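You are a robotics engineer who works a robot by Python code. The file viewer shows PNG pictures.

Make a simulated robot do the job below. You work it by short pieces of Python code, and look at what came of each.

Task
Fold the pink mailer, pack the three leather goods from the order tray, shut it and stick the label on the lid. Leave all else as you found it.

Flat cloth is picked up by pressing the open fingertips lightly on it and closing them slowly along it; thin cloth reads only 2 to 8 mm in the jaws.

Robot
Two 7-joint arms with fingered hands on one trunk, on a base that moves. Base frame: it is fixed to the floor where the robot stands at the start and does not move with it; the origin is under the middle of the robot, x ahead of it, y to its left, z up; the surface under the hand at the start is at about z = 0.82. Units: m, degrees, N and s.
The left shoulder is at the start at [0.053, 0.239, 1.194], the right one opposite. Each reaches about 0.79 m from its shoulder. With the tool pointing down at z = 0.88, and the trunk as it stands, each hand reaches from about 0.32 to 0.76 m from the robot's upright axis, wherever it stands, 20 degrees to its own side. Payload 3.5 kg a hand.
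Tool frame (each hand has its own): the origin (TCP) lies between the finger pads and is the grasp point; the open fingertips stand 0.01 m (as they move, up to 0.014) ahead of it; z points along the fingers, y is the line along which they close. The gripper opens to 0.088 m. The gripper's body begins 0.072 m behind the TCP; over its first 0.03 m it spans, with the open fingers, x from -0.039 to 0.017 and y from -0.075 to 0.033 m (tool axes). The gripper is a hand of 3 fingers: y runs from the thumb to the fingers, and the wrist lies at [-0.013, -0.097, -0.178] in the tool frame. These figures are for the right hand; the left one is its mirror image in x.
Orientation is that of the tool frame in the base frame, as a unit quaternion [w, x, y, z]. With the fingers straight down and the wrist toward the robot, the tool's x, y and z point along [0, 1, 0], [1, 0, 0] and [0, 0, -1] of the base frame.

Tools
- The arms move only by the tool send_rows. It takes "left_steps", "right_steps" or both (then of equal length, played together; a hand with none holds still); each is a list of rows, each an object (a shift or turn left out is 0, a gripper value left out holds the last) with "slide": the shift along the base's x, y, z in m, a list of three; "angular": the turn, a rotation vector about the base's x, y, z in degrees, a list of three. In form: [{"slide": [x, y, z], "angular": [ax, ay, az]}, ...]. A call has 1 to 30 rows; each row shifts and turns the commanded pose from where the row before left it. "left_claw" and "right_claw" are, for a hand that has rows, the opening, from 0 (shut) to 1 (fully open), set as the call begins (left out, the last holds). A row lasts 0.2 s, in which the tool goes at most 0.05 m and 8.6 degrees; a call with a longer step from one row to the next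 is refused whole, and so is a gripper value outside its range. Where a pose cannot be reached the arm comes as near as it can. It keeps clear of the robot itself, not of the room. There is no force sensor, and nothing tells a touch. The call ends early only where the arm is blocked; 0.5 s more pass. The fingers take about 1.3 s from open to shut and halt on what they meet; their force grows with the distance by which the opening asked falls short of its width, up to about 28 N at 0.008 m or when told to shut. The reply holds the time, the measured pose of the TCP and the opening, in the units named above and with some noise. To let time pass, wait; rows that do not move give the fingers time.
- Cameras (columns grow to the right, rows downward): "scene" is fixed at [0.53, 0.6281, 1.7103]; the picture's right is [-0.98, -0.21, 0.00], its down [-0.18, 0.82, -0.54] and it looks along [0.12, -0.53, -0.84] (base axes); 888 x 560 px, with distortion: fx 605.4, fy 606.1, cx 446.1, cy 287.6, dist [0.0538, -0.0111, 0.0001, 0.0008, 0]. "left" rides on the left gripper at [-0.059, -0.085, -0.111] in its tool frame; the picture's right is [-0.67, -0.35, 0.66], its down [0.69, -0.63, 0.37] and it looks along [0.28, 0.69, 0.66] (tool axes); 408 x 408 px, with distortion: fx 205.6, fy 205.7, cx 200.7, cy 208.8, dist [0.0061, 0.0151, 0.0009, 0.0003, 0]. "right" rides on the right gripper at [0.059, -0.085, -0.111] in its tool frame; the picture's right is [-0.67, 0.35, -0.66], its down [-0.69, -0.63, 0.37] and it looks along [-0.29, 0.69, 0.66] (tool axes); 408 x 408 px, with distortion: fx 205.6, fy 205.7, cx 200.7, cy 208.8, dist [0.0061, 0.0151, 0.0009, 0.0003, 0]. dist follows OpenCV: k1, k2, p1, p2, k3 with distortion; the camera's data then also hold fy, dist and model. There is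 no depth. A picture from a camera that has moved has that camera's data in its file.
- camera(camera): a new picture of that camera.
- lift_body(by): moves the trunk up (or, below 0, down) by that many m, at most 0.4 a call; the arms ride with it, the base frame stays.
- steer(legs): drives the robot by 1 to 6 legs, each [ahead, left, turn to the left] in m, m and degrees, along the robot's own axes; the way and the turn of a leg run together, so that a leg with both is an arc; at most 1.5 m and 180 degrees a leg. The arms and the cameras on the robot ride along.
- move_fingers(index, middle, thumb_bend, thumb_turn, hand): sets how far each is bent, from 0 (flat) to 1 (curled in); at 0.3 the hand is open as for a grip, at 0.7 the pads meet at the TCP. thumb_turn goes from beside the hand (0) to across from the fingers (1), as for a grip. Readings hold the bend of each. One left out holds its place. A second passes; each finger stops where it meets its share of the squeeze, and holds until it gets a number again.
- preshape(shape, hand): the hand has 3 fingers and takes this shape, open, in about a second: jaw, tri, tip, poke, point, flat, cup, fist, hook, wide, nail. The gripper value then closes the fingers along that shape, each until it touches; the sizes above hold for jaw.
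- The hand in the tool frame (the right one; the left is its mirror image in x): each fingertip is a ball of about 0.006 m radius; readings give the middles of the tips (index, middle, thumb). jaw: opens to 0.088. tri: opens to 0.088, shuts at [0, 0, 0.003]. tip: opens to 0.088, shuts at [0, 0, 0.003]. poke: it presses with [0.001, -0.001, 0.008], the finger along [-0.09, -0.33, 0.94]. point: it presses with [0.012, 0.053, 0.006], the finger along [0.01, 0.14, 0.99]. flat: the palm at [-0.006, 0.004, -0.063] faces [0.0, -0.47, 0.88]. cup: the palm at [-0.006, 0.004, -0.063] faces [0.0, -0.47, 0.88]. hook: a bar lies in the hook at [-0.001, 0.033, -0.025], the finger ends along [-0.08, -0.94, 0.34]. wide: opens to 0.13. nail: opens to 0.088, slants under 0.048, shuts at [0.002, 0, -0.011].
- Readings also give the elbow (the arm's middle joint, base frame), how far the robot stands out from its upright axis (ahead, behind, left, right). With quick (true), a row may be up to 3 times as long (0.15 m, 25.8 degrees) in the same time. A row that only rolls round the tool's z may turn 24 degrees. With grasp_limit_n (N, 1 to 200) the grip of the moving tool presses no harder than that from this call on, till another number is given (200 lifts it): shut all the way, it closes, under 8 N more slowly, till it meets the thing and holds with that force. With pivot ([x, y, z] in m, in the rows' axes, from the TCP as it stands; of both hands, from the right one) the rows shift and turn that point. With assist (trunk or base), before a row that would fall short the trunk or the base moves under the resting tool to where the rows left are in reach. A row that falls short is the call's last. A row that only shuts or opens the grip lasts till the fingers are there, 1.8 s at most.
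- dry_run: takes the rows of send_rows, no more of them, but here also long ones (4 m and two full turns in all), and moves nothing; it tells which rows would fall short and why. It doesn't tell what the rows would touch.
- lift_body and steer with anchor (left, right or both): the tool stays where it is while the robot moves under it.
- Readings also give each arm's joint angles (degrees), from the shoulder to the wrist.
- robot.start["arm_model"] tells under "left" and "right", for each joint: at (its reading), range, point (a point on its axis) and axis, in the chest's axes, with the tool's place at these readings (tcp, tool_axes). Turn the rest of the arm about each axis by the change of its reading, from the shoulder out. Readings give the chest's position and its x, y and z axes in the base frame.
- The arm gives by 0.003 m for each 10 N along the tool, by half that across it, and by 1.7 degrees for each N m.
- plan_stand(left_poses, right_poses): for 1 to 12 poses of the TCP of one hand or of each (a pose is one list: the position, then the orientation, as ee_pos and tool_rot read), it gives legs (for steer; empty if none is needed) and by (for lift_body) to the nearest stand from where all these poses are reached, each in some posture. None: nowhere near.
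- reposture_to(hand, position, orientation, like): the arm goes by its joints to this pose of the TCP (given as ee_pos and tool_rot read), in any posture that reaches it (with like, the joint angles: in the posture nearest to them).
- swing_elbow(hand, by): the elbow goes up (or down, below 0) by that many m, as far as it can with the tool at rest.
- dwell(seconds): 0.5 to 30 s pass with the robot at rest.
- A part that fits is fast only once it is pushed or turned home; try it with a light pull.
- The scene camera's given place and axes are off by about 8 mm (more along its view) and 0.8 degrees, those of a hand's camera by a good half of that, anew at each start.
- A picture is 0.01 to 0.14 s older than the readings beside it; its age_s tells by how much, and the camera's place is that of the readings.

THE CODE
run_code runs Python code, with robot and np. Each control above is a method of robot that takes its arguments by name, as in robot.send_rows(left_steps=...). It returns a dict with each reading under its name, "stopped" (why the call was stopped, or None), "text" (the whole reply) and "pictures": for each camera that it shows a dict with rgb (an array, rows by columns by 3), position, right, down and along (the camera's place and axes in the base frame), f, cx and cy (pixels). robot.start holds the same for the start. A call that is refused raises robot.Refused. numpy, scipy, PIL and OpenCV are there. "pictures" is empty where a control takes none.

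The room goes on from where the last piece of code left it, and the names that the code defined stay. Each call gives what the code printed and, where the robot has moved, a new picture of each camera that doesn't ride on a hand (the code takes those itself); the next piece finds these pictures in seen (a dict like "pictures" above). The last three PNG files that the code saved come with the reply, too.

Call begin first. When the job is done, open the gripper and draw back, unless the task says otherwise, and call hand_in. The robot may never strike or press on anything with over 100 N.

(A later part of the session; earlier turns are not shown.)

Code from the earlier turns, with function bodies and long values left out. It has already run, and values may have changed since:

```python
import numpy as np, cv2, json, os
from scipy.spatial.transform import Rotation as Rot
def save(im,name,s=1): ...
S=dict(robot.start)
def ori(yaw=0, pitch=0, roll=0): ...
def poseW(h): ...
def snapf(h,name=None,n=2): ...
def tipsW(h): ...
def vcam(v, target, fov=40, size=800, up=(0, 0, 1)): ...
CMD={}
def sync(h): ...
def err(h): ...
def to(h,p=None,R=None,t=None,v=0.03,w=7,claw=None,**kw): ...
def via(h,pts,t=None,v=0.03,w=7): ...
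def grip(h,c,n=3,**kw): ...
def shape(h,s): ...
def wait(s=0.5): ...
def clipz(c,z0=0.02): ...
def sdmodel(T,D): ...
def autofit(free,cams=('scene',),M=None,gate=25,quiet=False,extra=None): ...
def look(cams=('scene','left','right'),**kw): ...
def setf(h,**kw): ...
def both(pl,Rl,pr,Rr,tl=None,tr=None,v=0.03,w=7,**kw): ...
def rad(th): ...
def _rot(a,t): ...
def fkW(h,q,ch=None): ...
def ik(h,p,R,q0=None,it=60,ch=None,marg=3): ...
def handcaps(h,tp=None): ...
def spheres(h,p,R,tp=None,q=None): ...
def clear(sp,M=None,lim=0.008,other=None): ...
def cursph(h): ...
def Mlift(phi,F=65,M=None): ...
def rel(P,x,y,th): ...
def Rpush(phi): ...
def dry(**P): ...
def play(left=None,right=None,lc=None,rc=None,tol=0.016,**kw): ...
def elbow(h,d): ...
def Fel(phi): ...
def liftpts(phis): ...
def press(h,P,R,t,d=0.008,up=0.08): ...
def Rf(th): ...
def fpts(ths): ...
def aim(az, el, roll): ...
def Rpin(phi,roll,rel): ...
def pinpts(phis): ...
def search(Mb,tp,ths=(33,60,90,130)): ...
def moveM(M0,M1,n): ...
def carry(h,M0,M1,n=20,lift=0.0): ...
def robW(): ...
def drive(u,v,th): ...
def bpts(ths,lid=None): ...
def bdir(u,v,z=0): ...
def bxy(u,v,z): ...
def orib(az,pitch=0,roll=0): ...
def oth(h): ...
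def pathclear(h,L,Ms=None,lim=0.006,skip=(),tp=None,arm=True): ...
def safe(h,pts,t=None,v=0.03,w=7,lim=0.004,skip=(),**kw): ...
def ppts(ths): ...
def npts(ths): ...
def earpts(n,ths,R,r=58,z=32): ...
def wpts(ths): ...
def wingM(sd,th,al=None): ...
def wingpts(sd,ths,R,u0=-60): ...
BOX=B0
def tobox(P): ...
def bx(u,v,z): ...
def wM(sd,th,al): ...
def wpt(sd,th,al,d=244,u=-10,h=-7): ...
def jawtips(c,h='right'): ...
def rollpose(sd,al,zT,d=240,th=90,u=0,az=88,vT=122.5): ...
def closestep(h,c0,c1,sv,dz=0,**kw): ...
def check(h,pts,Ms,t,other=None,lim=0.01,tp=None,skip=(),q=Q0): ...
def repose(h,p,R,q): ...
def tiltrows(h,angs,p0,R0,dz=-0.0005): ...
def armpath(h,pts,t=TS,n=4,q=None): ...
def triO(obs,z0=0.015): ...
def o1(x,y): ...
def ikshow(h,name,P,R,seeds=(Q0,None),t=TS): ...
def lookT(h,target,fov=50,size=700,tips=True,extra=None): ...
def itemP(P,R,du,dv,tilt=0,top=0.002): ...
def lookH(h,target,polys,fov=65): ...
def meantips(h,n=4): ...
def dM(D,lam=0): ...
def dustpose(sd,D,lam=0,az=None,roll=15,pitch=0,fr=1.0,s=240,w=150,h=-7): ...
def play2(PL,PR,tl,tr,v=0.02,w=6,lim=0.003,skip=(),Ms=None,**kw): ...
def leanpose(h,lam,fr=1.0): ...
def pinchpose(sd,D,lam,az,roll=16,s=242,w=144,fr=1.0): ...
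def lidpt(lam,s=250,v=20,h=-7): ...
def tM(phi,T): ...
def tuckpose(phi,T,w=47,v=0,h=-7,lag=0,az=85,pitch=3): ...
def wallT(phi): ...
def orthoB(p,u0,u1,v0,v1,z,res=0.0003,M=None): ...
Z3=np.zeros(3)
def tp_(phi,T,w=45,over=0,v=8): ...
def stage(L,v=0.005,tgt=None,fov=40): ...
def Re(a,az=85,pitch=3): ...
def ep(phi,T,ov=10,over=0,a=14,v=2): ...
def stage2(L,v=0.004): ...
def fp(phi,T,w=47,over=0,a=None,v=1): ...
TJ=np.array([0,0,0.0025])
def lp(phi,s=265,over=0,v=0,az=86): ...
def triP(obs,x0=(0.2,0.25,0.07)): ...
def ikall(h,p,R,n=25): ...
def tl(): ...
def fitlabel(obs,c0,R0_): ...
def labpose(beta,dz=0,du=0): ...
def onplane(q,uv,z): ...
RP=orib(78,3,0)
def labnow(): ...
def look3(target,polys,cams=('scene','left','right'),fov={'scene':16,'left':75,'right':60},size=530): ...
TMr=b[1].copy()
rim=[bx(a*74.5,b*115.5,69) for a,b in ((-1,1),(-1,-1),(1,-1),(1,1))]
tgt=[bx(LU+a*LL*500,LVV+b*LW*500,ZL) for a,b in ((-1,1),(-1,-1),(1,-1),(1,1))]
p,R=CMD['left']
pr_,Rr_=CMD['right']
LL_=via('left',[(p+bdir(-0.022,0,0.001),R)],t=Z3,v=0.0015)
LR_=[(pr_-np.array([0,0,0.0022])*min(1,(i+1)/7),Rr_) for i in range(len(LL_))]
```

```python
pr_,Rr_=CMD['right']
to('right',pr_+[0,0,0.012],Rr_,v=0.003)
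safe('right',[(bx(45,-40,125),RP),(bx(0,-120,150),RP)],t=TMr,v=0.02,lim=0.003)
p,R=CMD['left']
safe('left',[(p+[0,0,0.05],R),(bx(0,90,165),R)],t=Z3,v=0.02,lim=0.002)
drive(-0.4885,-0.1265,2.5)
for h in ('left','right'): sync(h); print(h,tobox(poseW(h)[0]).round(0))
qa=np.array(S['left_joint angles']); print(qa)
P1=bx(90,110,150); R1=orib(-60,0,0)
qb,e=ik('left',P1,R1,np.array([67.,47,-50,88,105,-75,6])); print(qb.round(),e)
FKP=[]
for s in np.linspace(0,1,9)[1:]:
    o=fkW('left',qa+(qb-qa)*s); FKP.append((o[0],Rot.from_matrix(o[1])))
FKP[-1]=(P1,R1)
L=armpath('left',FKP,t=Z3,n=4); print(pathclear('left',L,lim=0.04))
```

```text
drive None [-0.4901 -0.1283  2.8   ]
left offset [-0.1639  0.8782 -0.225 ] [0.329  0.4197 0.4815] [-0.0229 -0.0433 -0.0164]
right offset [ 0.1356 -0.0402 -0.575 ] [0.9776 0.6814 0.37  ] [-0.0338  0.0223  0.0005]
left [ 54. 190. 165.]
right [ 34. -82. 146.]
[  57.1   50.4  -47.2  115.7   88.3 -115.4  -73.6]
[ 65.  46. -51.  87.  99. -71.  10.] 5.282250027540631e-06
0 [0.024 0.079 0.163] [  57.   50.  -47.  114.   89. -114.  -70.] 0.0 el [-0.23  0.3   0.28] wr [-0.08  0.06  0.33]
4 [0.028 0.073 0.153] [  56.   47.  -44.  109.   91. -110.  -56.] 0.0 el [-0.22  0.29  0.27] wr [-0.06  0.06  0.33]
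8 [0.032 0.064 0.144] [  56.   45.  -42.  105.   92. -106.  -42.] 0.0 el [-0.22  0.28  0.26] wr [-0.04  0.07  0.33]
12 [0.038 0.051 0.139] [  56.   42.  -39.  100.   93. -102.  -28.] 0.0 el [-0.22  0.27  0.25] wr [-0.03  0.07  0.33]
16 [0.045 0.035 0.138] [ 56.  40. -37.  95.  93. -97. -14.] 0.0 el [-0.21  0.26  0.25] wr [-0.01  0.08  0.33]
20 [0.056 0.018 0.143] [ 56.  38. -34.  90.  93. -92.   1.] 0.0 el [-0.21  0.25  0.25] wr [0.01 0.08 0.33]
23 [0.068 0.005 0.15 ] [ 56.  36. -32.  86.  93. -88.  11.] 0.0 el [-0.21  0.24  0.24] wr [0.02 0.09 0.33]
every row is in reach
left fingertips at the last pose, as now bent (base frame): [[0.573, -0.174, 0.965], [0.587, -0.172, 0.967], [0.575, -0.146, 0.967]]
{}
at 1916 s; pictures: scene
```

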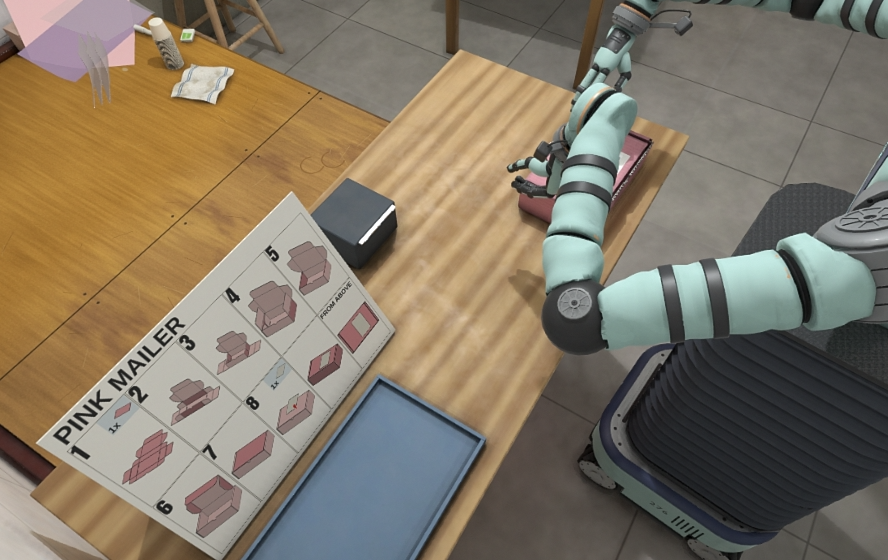

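```python
print(setf('right',index=0.05,middle=0.2)); a,b=meantips('right',1); tpr=b; TMr=b[1].copy()
ptsR=[(bx(-80,-40,150),Re(0)),(bx(-108,-25,115),Re(22)),(bx(-108,-25,70),Re(50)),(bx(-102,-25,56),Re(60))]
L=armpath('right',ptsR,t=TMr,n=4); print(pathclear('right',L,lim=0.012))
safe('right',ptsR[:2],t=TMr,v=0.025,lim=0.012)
safe('left',FKP,t=Z3,v=0.03,lim=0.03)
shape('left','jaw'); print(S['left_fingertips'])
Rb=orib(-89,0,2)
safe('left',[(bx(95,0,125),Rb),(bx(95,0,48),Rb)],t=Z3,v=0.02,lim=0.004)
to('left',bx(87,0,48),Rb,t=Z3,v=0.004)
safe('right',ptsR[2:],t=TMr,v=0.015,lim=0.008)
print(tobox(tipsW('left')).round(1),tobox(tipsW('right')).round(1))
look(cams=('scene','right'),target=bx(-40,-40,50))
```

```text
([0.04, 0.2, 1.0, 0.27], [[0.0096, 0.0763, -0.015], [-0.0089, 0.0643, -0.0001], [0.0292, 0.0324, -0.0362]])
0 [ 0.006 -0.199  0.146] [ 58.  47. -44.  95. 114. -80. -13.] 0.0 el [-0.18 -0.51  0.27] wr [ 0.01 -0.31  0.32]
4 [-0.094 -0.226  0.147] [ 48.  58. -41. 119. 114. -77.  -8.] 0.0 el [-0.23 -0.57  0.28] wr [-0.08 -0.33  0.32]
8 [-0.121 -0.214  0.106] [ 30.  56. -39. 135.  76. -66. -10.] 0.0 el [-0.29 -0.58  0.22] wr [-0.17 -0.33  0.27]
12 [-0.117 -0.214  0.066] [ 11.  49. -39. 135.  42. -48. -29.] 0.0 el [-0.37 -0.58  0.16] wr [-0.22 -0.33  0.19]
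15 [-0.107 -0.213  0.042] [  2.  44. -39. 128.  22. -27. -44.] 0.0 el [-0.42 -0.56  0.14] wr [-0.24 -0.33  0.13]
every row is in reach
right fingertips at the last pose, as now bent (base frame): [[0.332, -0.191, 0.87], [0.348, -0.212, 0.877], [0.289, -0.22, 0.859]]
{}
[[-0.0048, 0.0456, 0.0048], [0.0081, 0.0458, 0.0031], [0.0, -0.0463, 0.0025]]
[[ 82.4 -51.   44.9]
 [ 95.8 -50.7  44.8]
 [ 84.5  49.4  47.1]] [[-124.   -12.3   49.7]
 [-101.9  -25.2   56.9]
 [-152.2  -55.3   38.7]]
at 1934 s; pictures: scene, look.png
```

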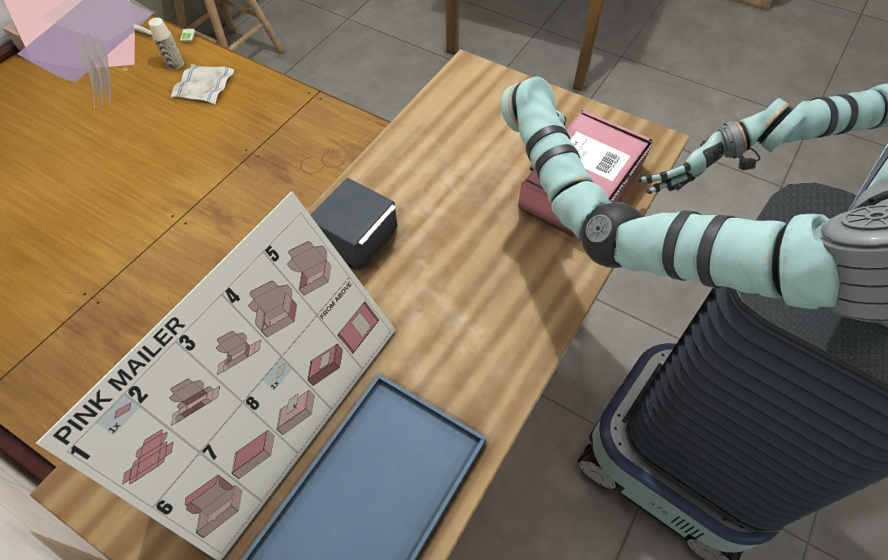

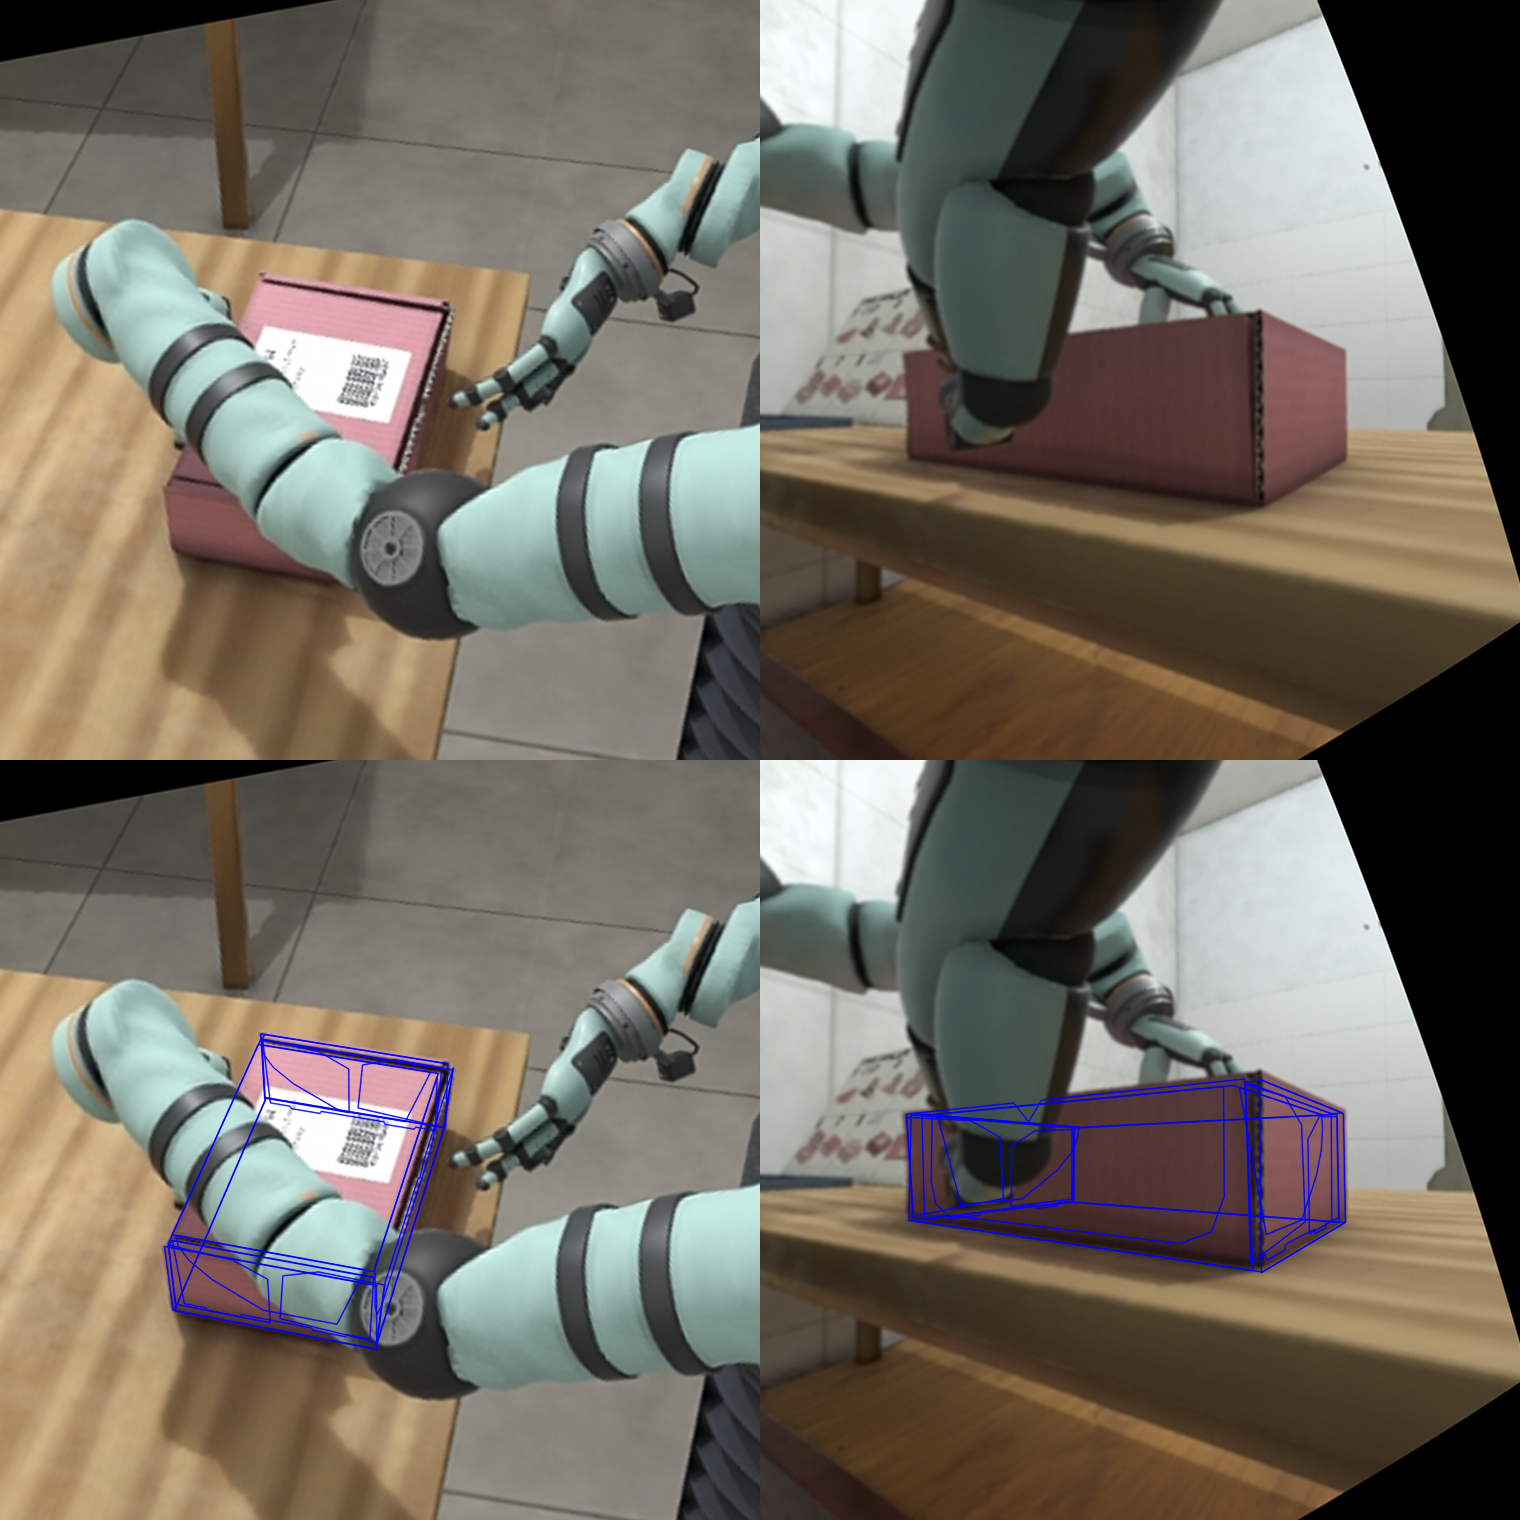

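```python
ims=[]
def gapview():
    p=snapf('scene'); return vcam(p,bx(-70,-60,69),fov=7,size=400)['rgb']
ims.append(gapview())
to('right',bx(-92,-16,55),Re(60),t=TMr,v=0.005)
for u in (-80,-75,-71):
    to('right',bx(u,-16,55),Re(60),t=TMr,v=0.002)
    a,b=meantips('right',1); print(u,tobox(a)[1].round(1),(b[1]*1000).round(1),err('right'),tobox(tipsW('left'))[:,0].round(1))
    ims.append(gapview())
save(np.hstack(ims),'look.png')
```

```text
-80 [-84.1 -13.9  56.1] [-7.5 68.5 -3.3] (array([-0.5, -2. , -0. ]), array([0.2, 0.4, 0. ])) [81.2 96.1 84. ]
-75 [-77.6 -15.1  58.8] [-10.6  65.3  -0.1] (array([-2.3, -0.2,  2.1]), array([0.2, 0.3, 1.1])) [84.2 96.5 84.8]
-71 [-76.5 -15.8  57.6] [-9.9 63.2  0. ] (array([-4.6,  0.9,  1.5]), array([0.4, 0.1, 1.5])) [86.3 97.8 85.3]
at 1945 s; pictures: scene, look.png
```

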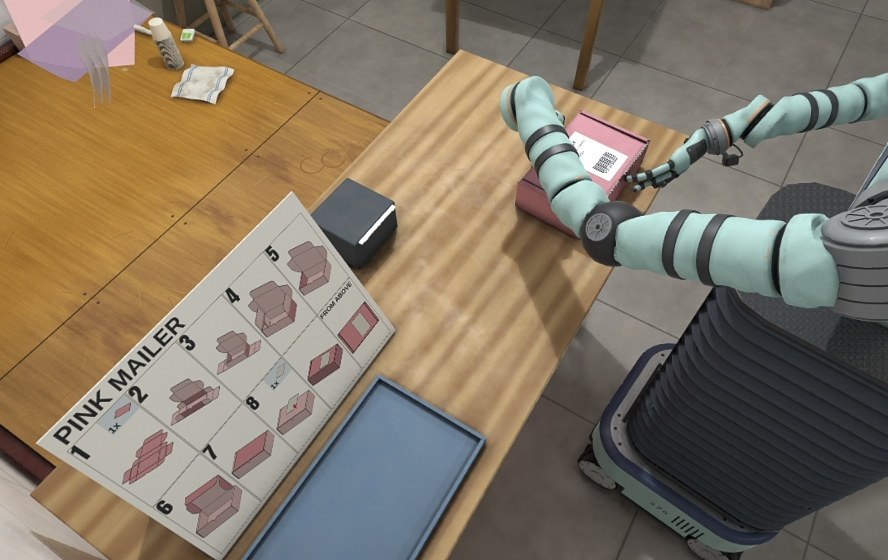

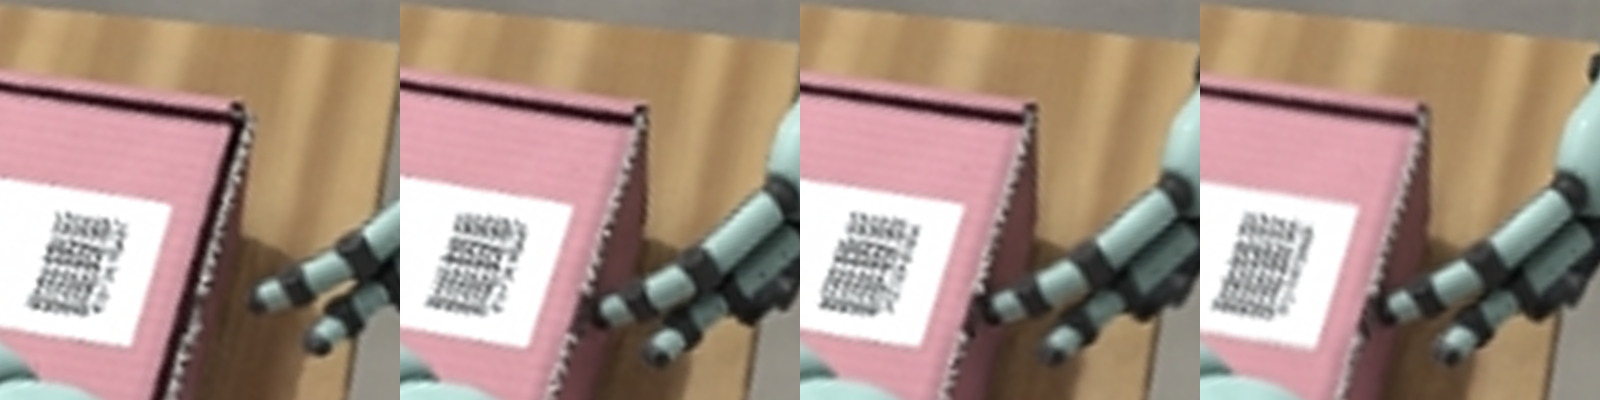

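```python
ims=[gapview()]
to('right',bx(-84,-16,55),Re(60),t=TMr,v=0.002)
to('right',bx(-102,-20,58),Re(60),t=TMr,v=0.005)
ims.append(gapview()); wait(3); ims.append(gapview()); wait(10); ims.append(gapview())
save(np.hstack(ims),'look.png')
```

```text
at 1965 s; pictures: scene, look.png
```

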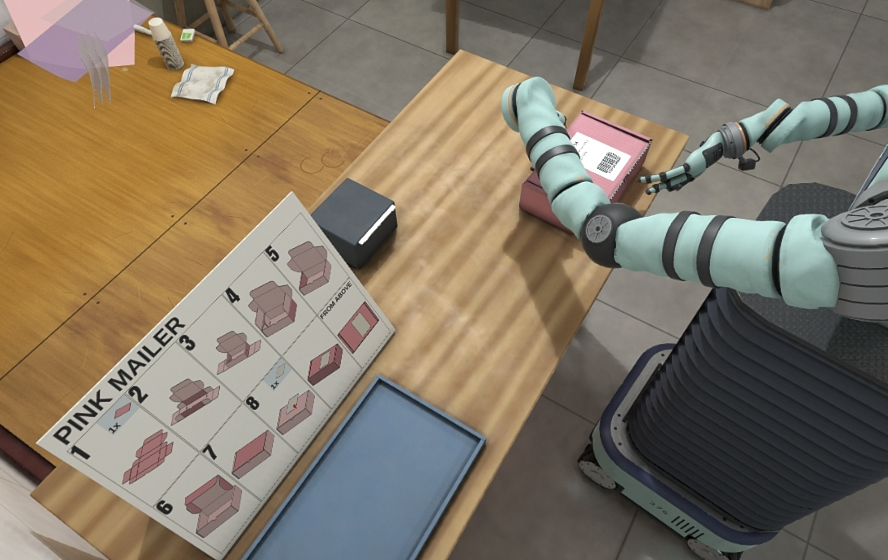

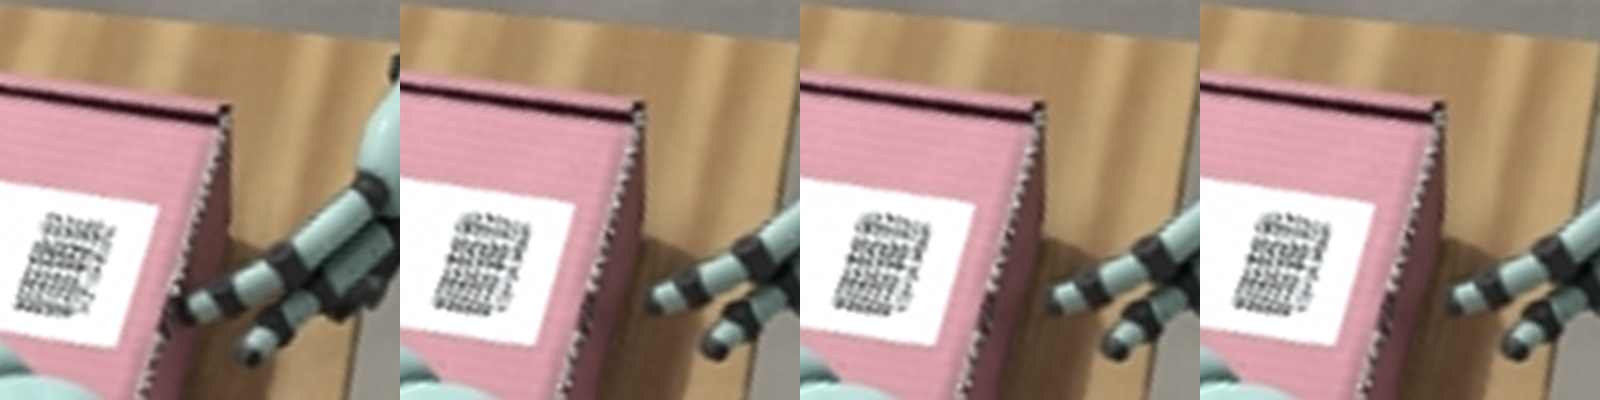

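```python
BOX['F']=89.5
safe('right',[(bx(-108,-25,72),Re(50)),(bx(-108,-25,115),Re(22)),(bx(-75,0,135),Re(0))],t=TMr,v=0.02,lim=0.008)
shape('right','jaw'); grip('right',0.5,n=5); wait(1); tpr=np.array(S['right_fingertips']); print(tpr)
look(cams=('scene','left','right'),target=bx(-10,-10,60))
r=autofit(['u','v','yaw'],cams=('scene','right','left'))
for u in (-45,-20,0,20,42):
    check('right',[(bx(u,-17,76),orib(86,0,0))],[BOX],TJ,tp=tpr,lim=0.04,other=cursph('left'),skip=('index1','index2','middle1','middle2','thumb2') )
```

```text
[[ 0.0049  0.0277  0.0035]
 [-0.0093  0.0286  0.0026]
 [ 0.0008 -0.029   0.0028]]
{'u': -0.0116, 'v': -0.1151, 'yaw': 6.3} sig [0.3 0.1 0.1] n 447 med 0.45 in2mm 0.96
[-0.054 -0.136  0.078] [ 51.  35. -47.  99. 100. -82.  -8.] 0.0 {('thumb1', 'F'): 24.0, ('thumb0', 'lid'): 37.5, ('thumb1', 'lid'): 11.5, ('thumb1', 'T'): 20.9}
[-0.029 -0.133  0.078] [ 53.  33. -46.  93. 102. -82. -12.] 0.0 {('thumb0', 'lid'): 37.5, ('thumb1', 'lid'): 11.5}
[-0.009 -0.131  0.078] [ 55.  31. -46.  87. 103. -83. -15.] 0.0 {('thumb0', 'lid'): 37.5, ('thumb1', 'lid'): 11.5, ('palm', 'otherarm'): 36.5}
[ 0.011 -0.129  0.078] [ 57.  29. -45.  81. 105. -83. -19.] 0.0 {('thumb0', 'lid'): 37.5, ('thumb1', 'lid'): 11.5, ('palm', 'otherarm'): 17.5}
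[ 0.033 -0.127  0.078] [ 60.  27. -45.  73. 106. -84. -23.] 0.0 {('thumb1', 'B'): 32.3, ('thumb0', 'lid'): 37.5, ('thumb1', 'lid'): 11.5, ('palm', 'otherarm'): -1.8, ('thumb0', 'otherarm'): 24.9, ('thumb1', 'otherarm'): 23.5}
at 1972 s; pictures: scene, look.png
```

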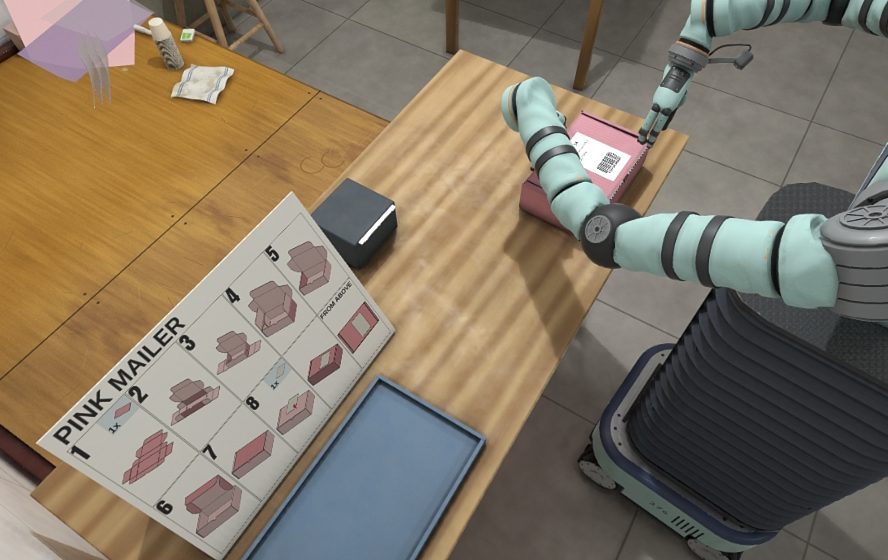

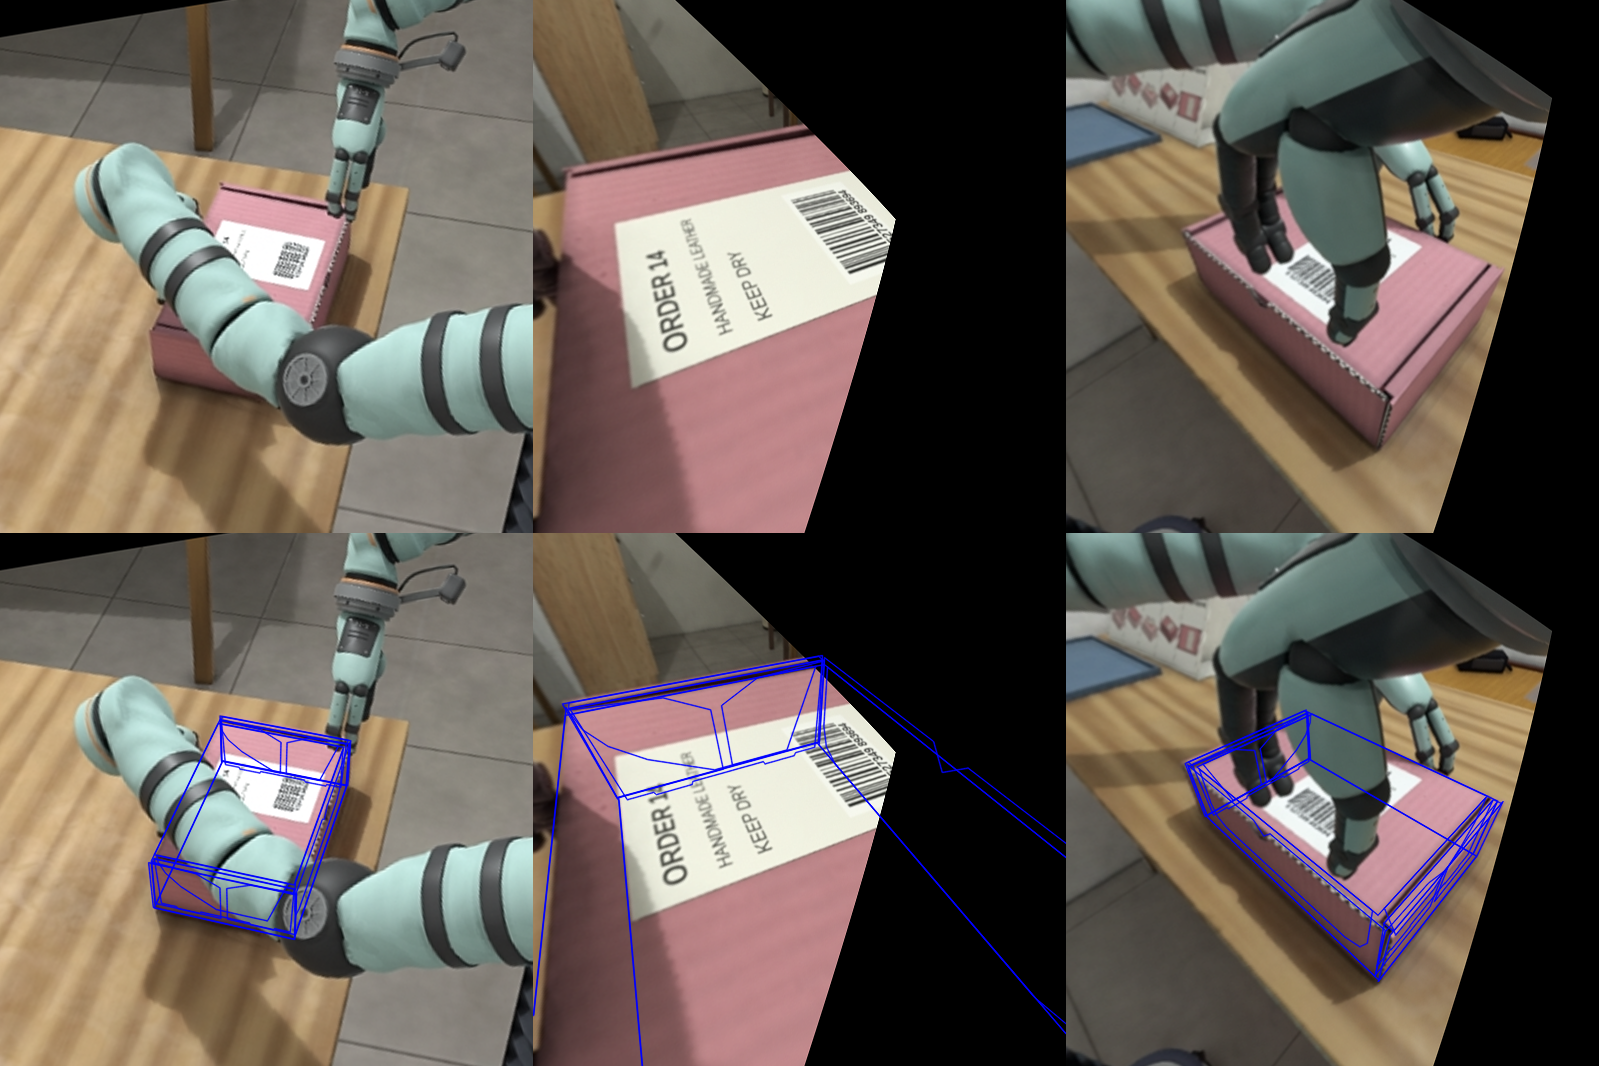

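```python
BOX.update(r); RQ=orib(86,0,0)
def press(u,z,v=-17.5,hold=1.5):
    safe('right',[(bx(u,v,88),RQ)],t=TJ,v=0.015,lim=0.002)
    to('right',bx(u,v,z),RQ,t=TJ,v=0.003); wait(hold)
    print(u,'cmd',z,tobox(tipsW('right')).round(1).tolist(),err('right'))
def unpress():
    p,R=CMD['right']; P=p+R.apply(TJ); P[2]=0.088; to('right',P,R,t=TJ,v=0.004)
ims=[gapview()]
press(-3,72.5); ims.append(gapview()); unpress()
press(-25,72.3); unpress()
press(-46,72); ims.append(gapview()); unpress(); ims.append(gapview())
save(np.hstack(ims),'look.png')
```

```text
-3 cmd 72.5 [[-6.4, 9.7, 75.5], [7.8, 9.6, 76.5], [-5.6, -47.0, 76.0]] (array([-0.5, -0.8,  3.8]), array([ 0.3,  0.1, -0.4]))
-25 cmd 72.3 [[-29.7, 10.3, 74.4], [-16.0, 8.8, 74.6], [-28.6, -46.4, 74.9]] (array([-1.9, -0.5,  2.9]), array([ 0.5,  0. , -0.4]))
-46 cmd 72 [[-49.6, 10.0, 75.1], [-35.7, 9.5, 75.7], [-48.9, -47.1, 75.4]] (array([-0.8, -0.6,  3.9]), array([ 0.5,  0. , -0.4]))
at 1989 s; pictures: scene, look.png
```

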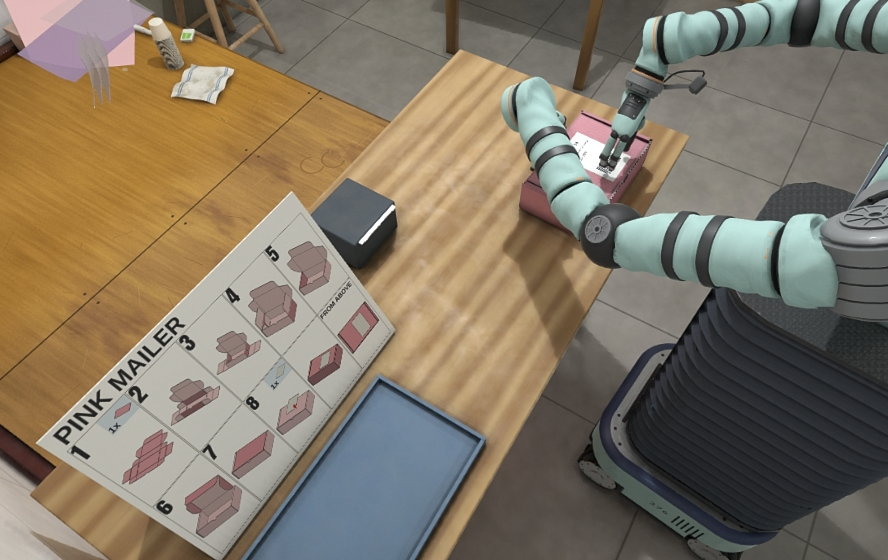

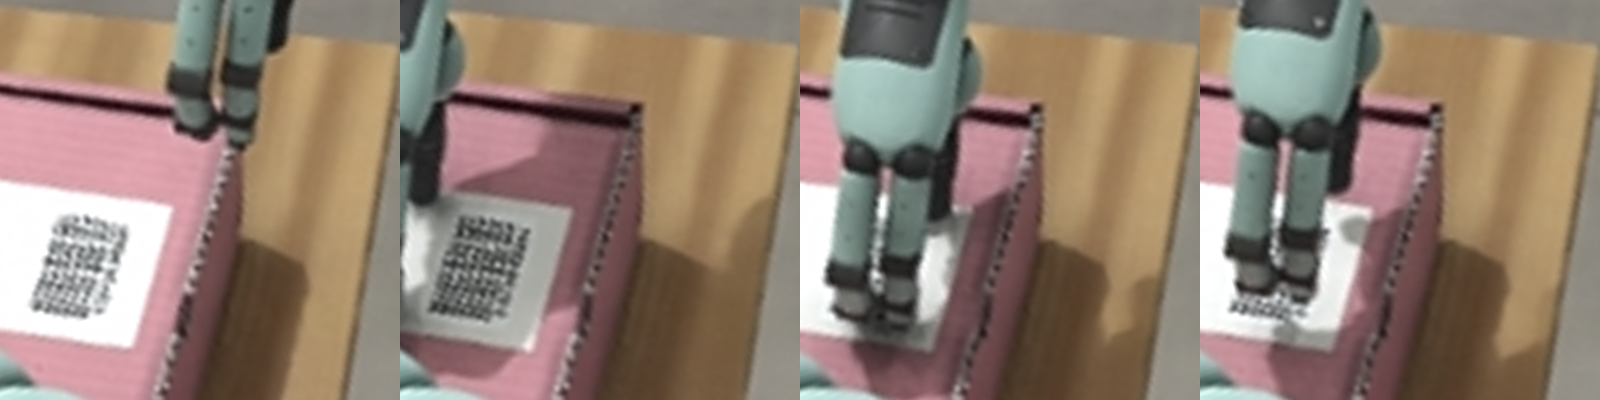

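```python
def lv_(): return vcam(snapf('left'),bx(50,-15,70),fov=45,size=520)['rgb']
a0=lv_()
press(-22,73.3,hold=0.5)
to('right',bx(-4,-17.5,73.3),RQ,t=TJ,v=0.0015); wait(0.5)
print(tobox(tipsW('right')).round(1).tolist(),err('right'),tobox(tipsW('left'))[:,0].round(1))
a1=lv_(); unpress(); to('right',bx(-40,-17.5,110),RQ,t=TJ,v=0.015); wait(0.5)
a2=lv_()
save(np.vstack([np.hstack([a0,a1,a2]),np.hstack([cv2.absdiff(a0,a1),cv2.absdiff(a0,a2),(a0//2+a2//2)])]),'look.png')
```

```text
-22 cmd 73.3 [[-24.0, 10.9, 75.0], [-11.0, 9.2, 75.4], [-24.6, -47.3, 76.1]] (array([-0.1,  0. ,  2.7]), array([ 0.3,  0.1, -0.6]))
[[-7.2, 8.9, 75.9], [6.3, 8.7, 76.1], [-6.7, -47.1, 74.7]] (array([-0.8, -1.2,  2.8]), array([ 0.7,  0.2, -0.3])) [80.4 94.2 84.3]
at 1997 s; pictures: scene, look.png
```

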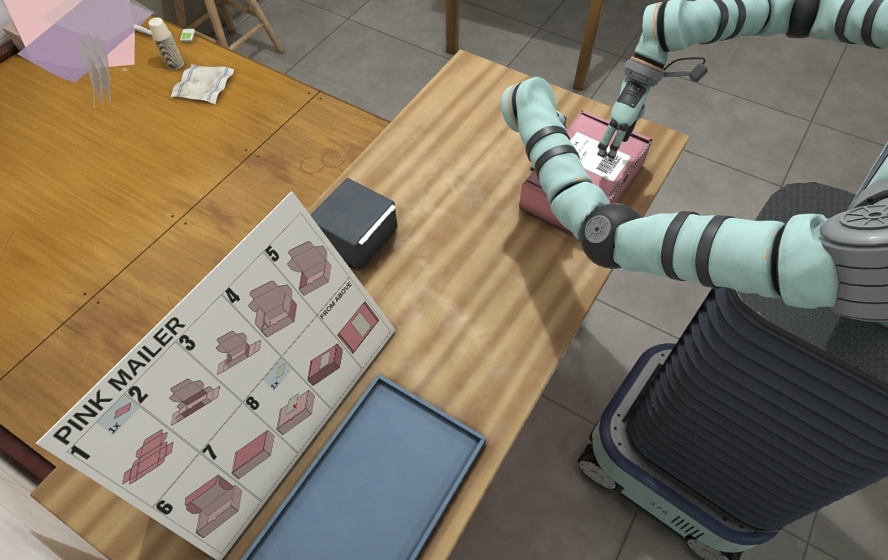

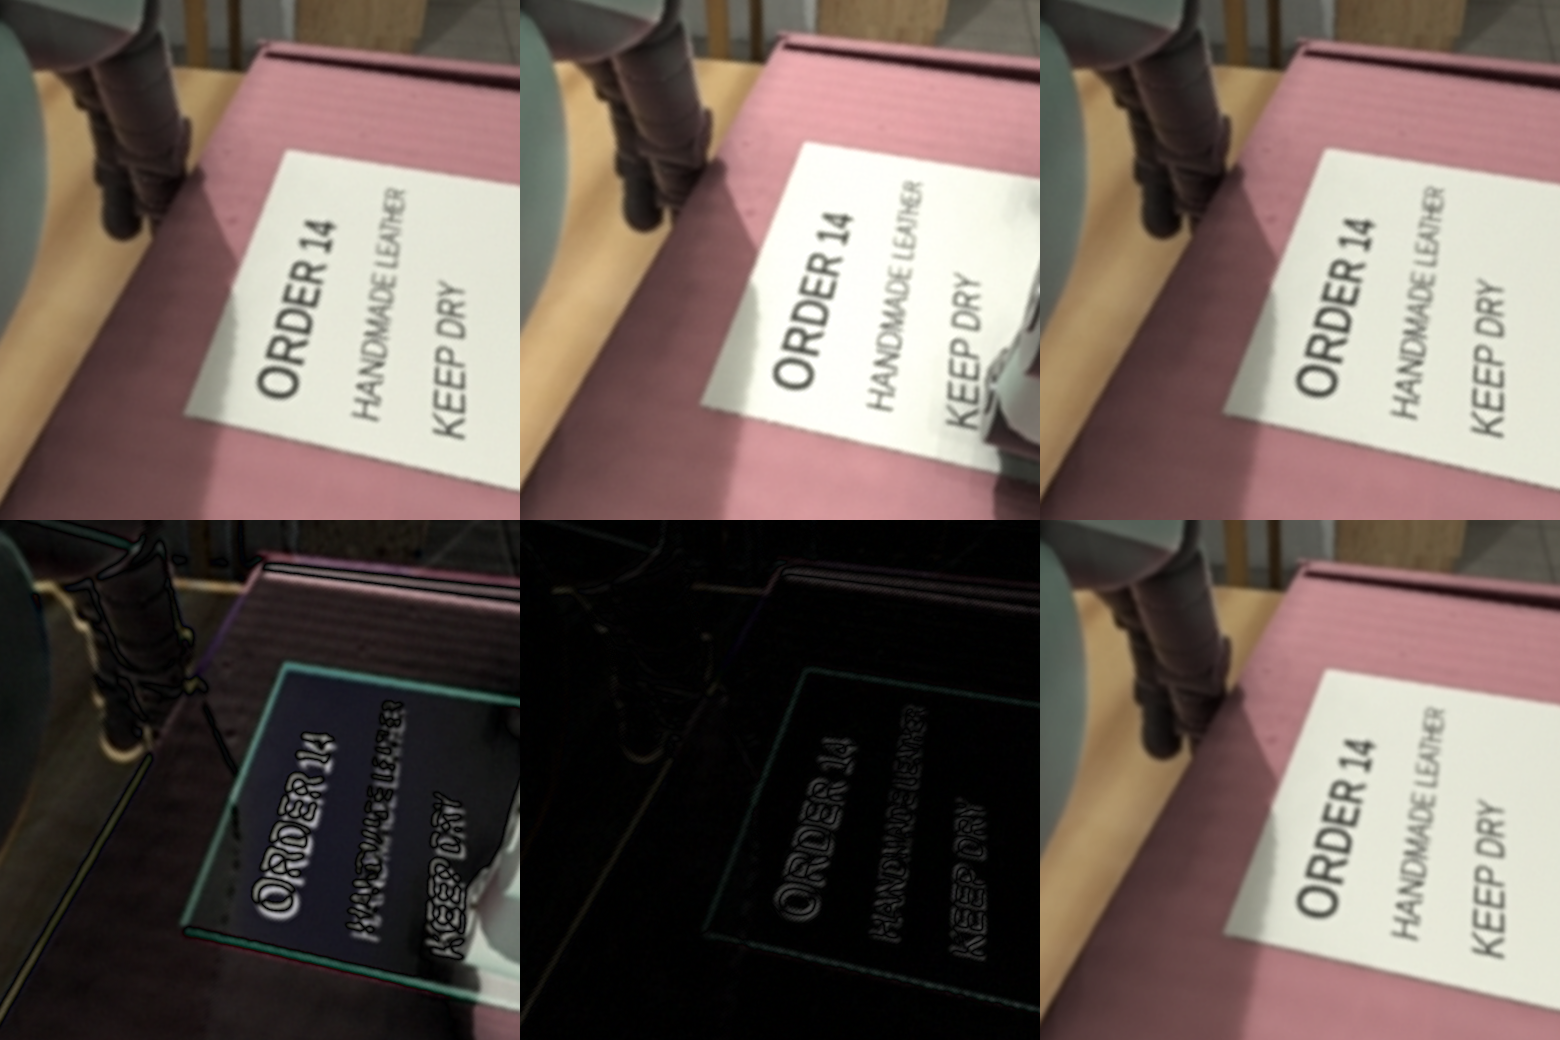

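```python
p,R=CMD['left']
to('left',p+bdir(0.012,0,0),R,v=0.004)
safe('left',[(p+bdir(0.014,0,0.085),R),(np.array([0.05,0.05,0.18]),ori(-50,0,0)),(np.array([0.0,0.13,0.2]),ori(-30,5,0))],t=Z3,v=0.025,lim=0.003)
ims=[]
for u,z in ((18,71.5),(42,72),(-2,70.5)):
    press(u,z,hold=2); ims.append(vcam(snapf('scene'),bx(0,-10,69),fov=14,size=520)['rgb']); unpress()
save(np.hstack(ims),'look.png')
```

```text
18 cmd 71.5 [[15.6, 9.8, 77.1], [29.2, 7.6, 77.3], [16.3, -46.0, 76.9]] (array([ 0. , -1.1,  5.8]), array([ 0.4, -0.1, -0.5]))
42 cmd 72 [[38.6, 10.3, 77.0], [51.9, 9.3, 77.4], [38.0, -46.5, 76.7]] (array([-1. , -0.6,  5.3]), array([ 0.3, -0. , -0.5]))
-2 cmd 70.5 [[-4.5, 10.0, 76.0], [9.3, 8.2, 76.3], [-4.2, -47.1, 76.0]] (array([-0.2, -0.9,  5.6]), array([ 0.6, -0.2, -0.6]))
at 2021 s; pictures: scene, look.png
```

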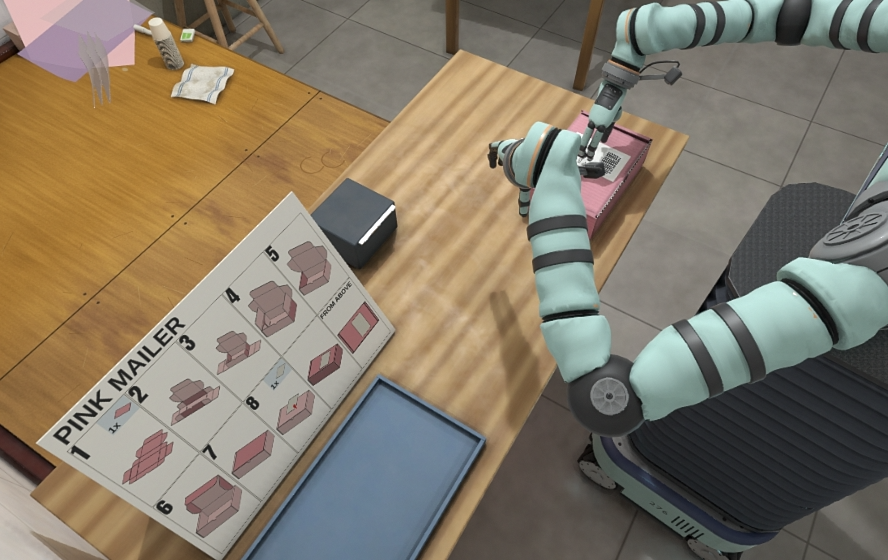

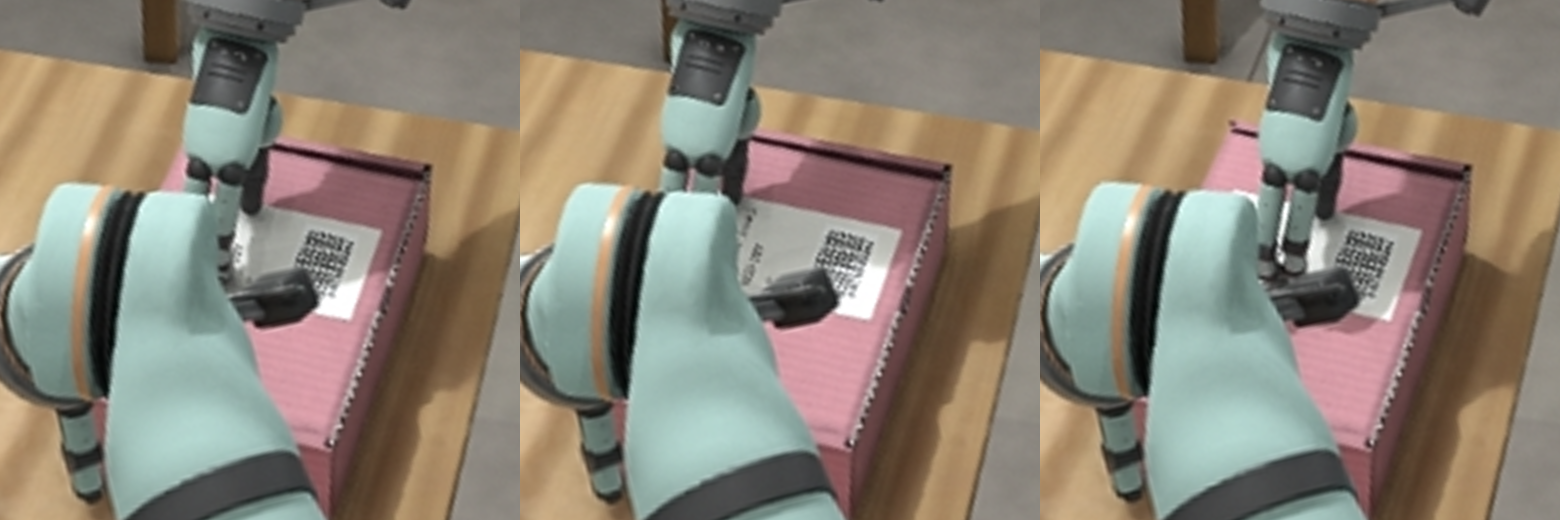

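```python
safe('right',[(bx(-5,-30,140),RQ),(bx(-40,-150,190),orib(75,5,0))],t=TJ,v=0.03,lim=0.003)
grip('right',1.0,n=5)
safe('left',[(np.array([-0.06,0.21,0.24]),ori(-15,10,0))],t=Z3,v=0.03,lim=0.02)
wait(5)
ps=snapf('scene')
o=orthoB(ps,-0.10,0.10,-0.14,0.14,0.069,res=0.0003)
o=o if isinstance(o,np.ndarray) else o[0]
s0=robot.start['pictures']['scene']['rgb']; s1=ps['rgb']
save(o,'ortho.png'); save(np.vstack([s0,cv2.addWeighted(s0,0.5,s1,0.5,0)]),'cmp.png')
look(target=bx(-10,0,50))
```

```text
at 2044 s; pictures: scene, ortho.png, cmp.png, look.png
```

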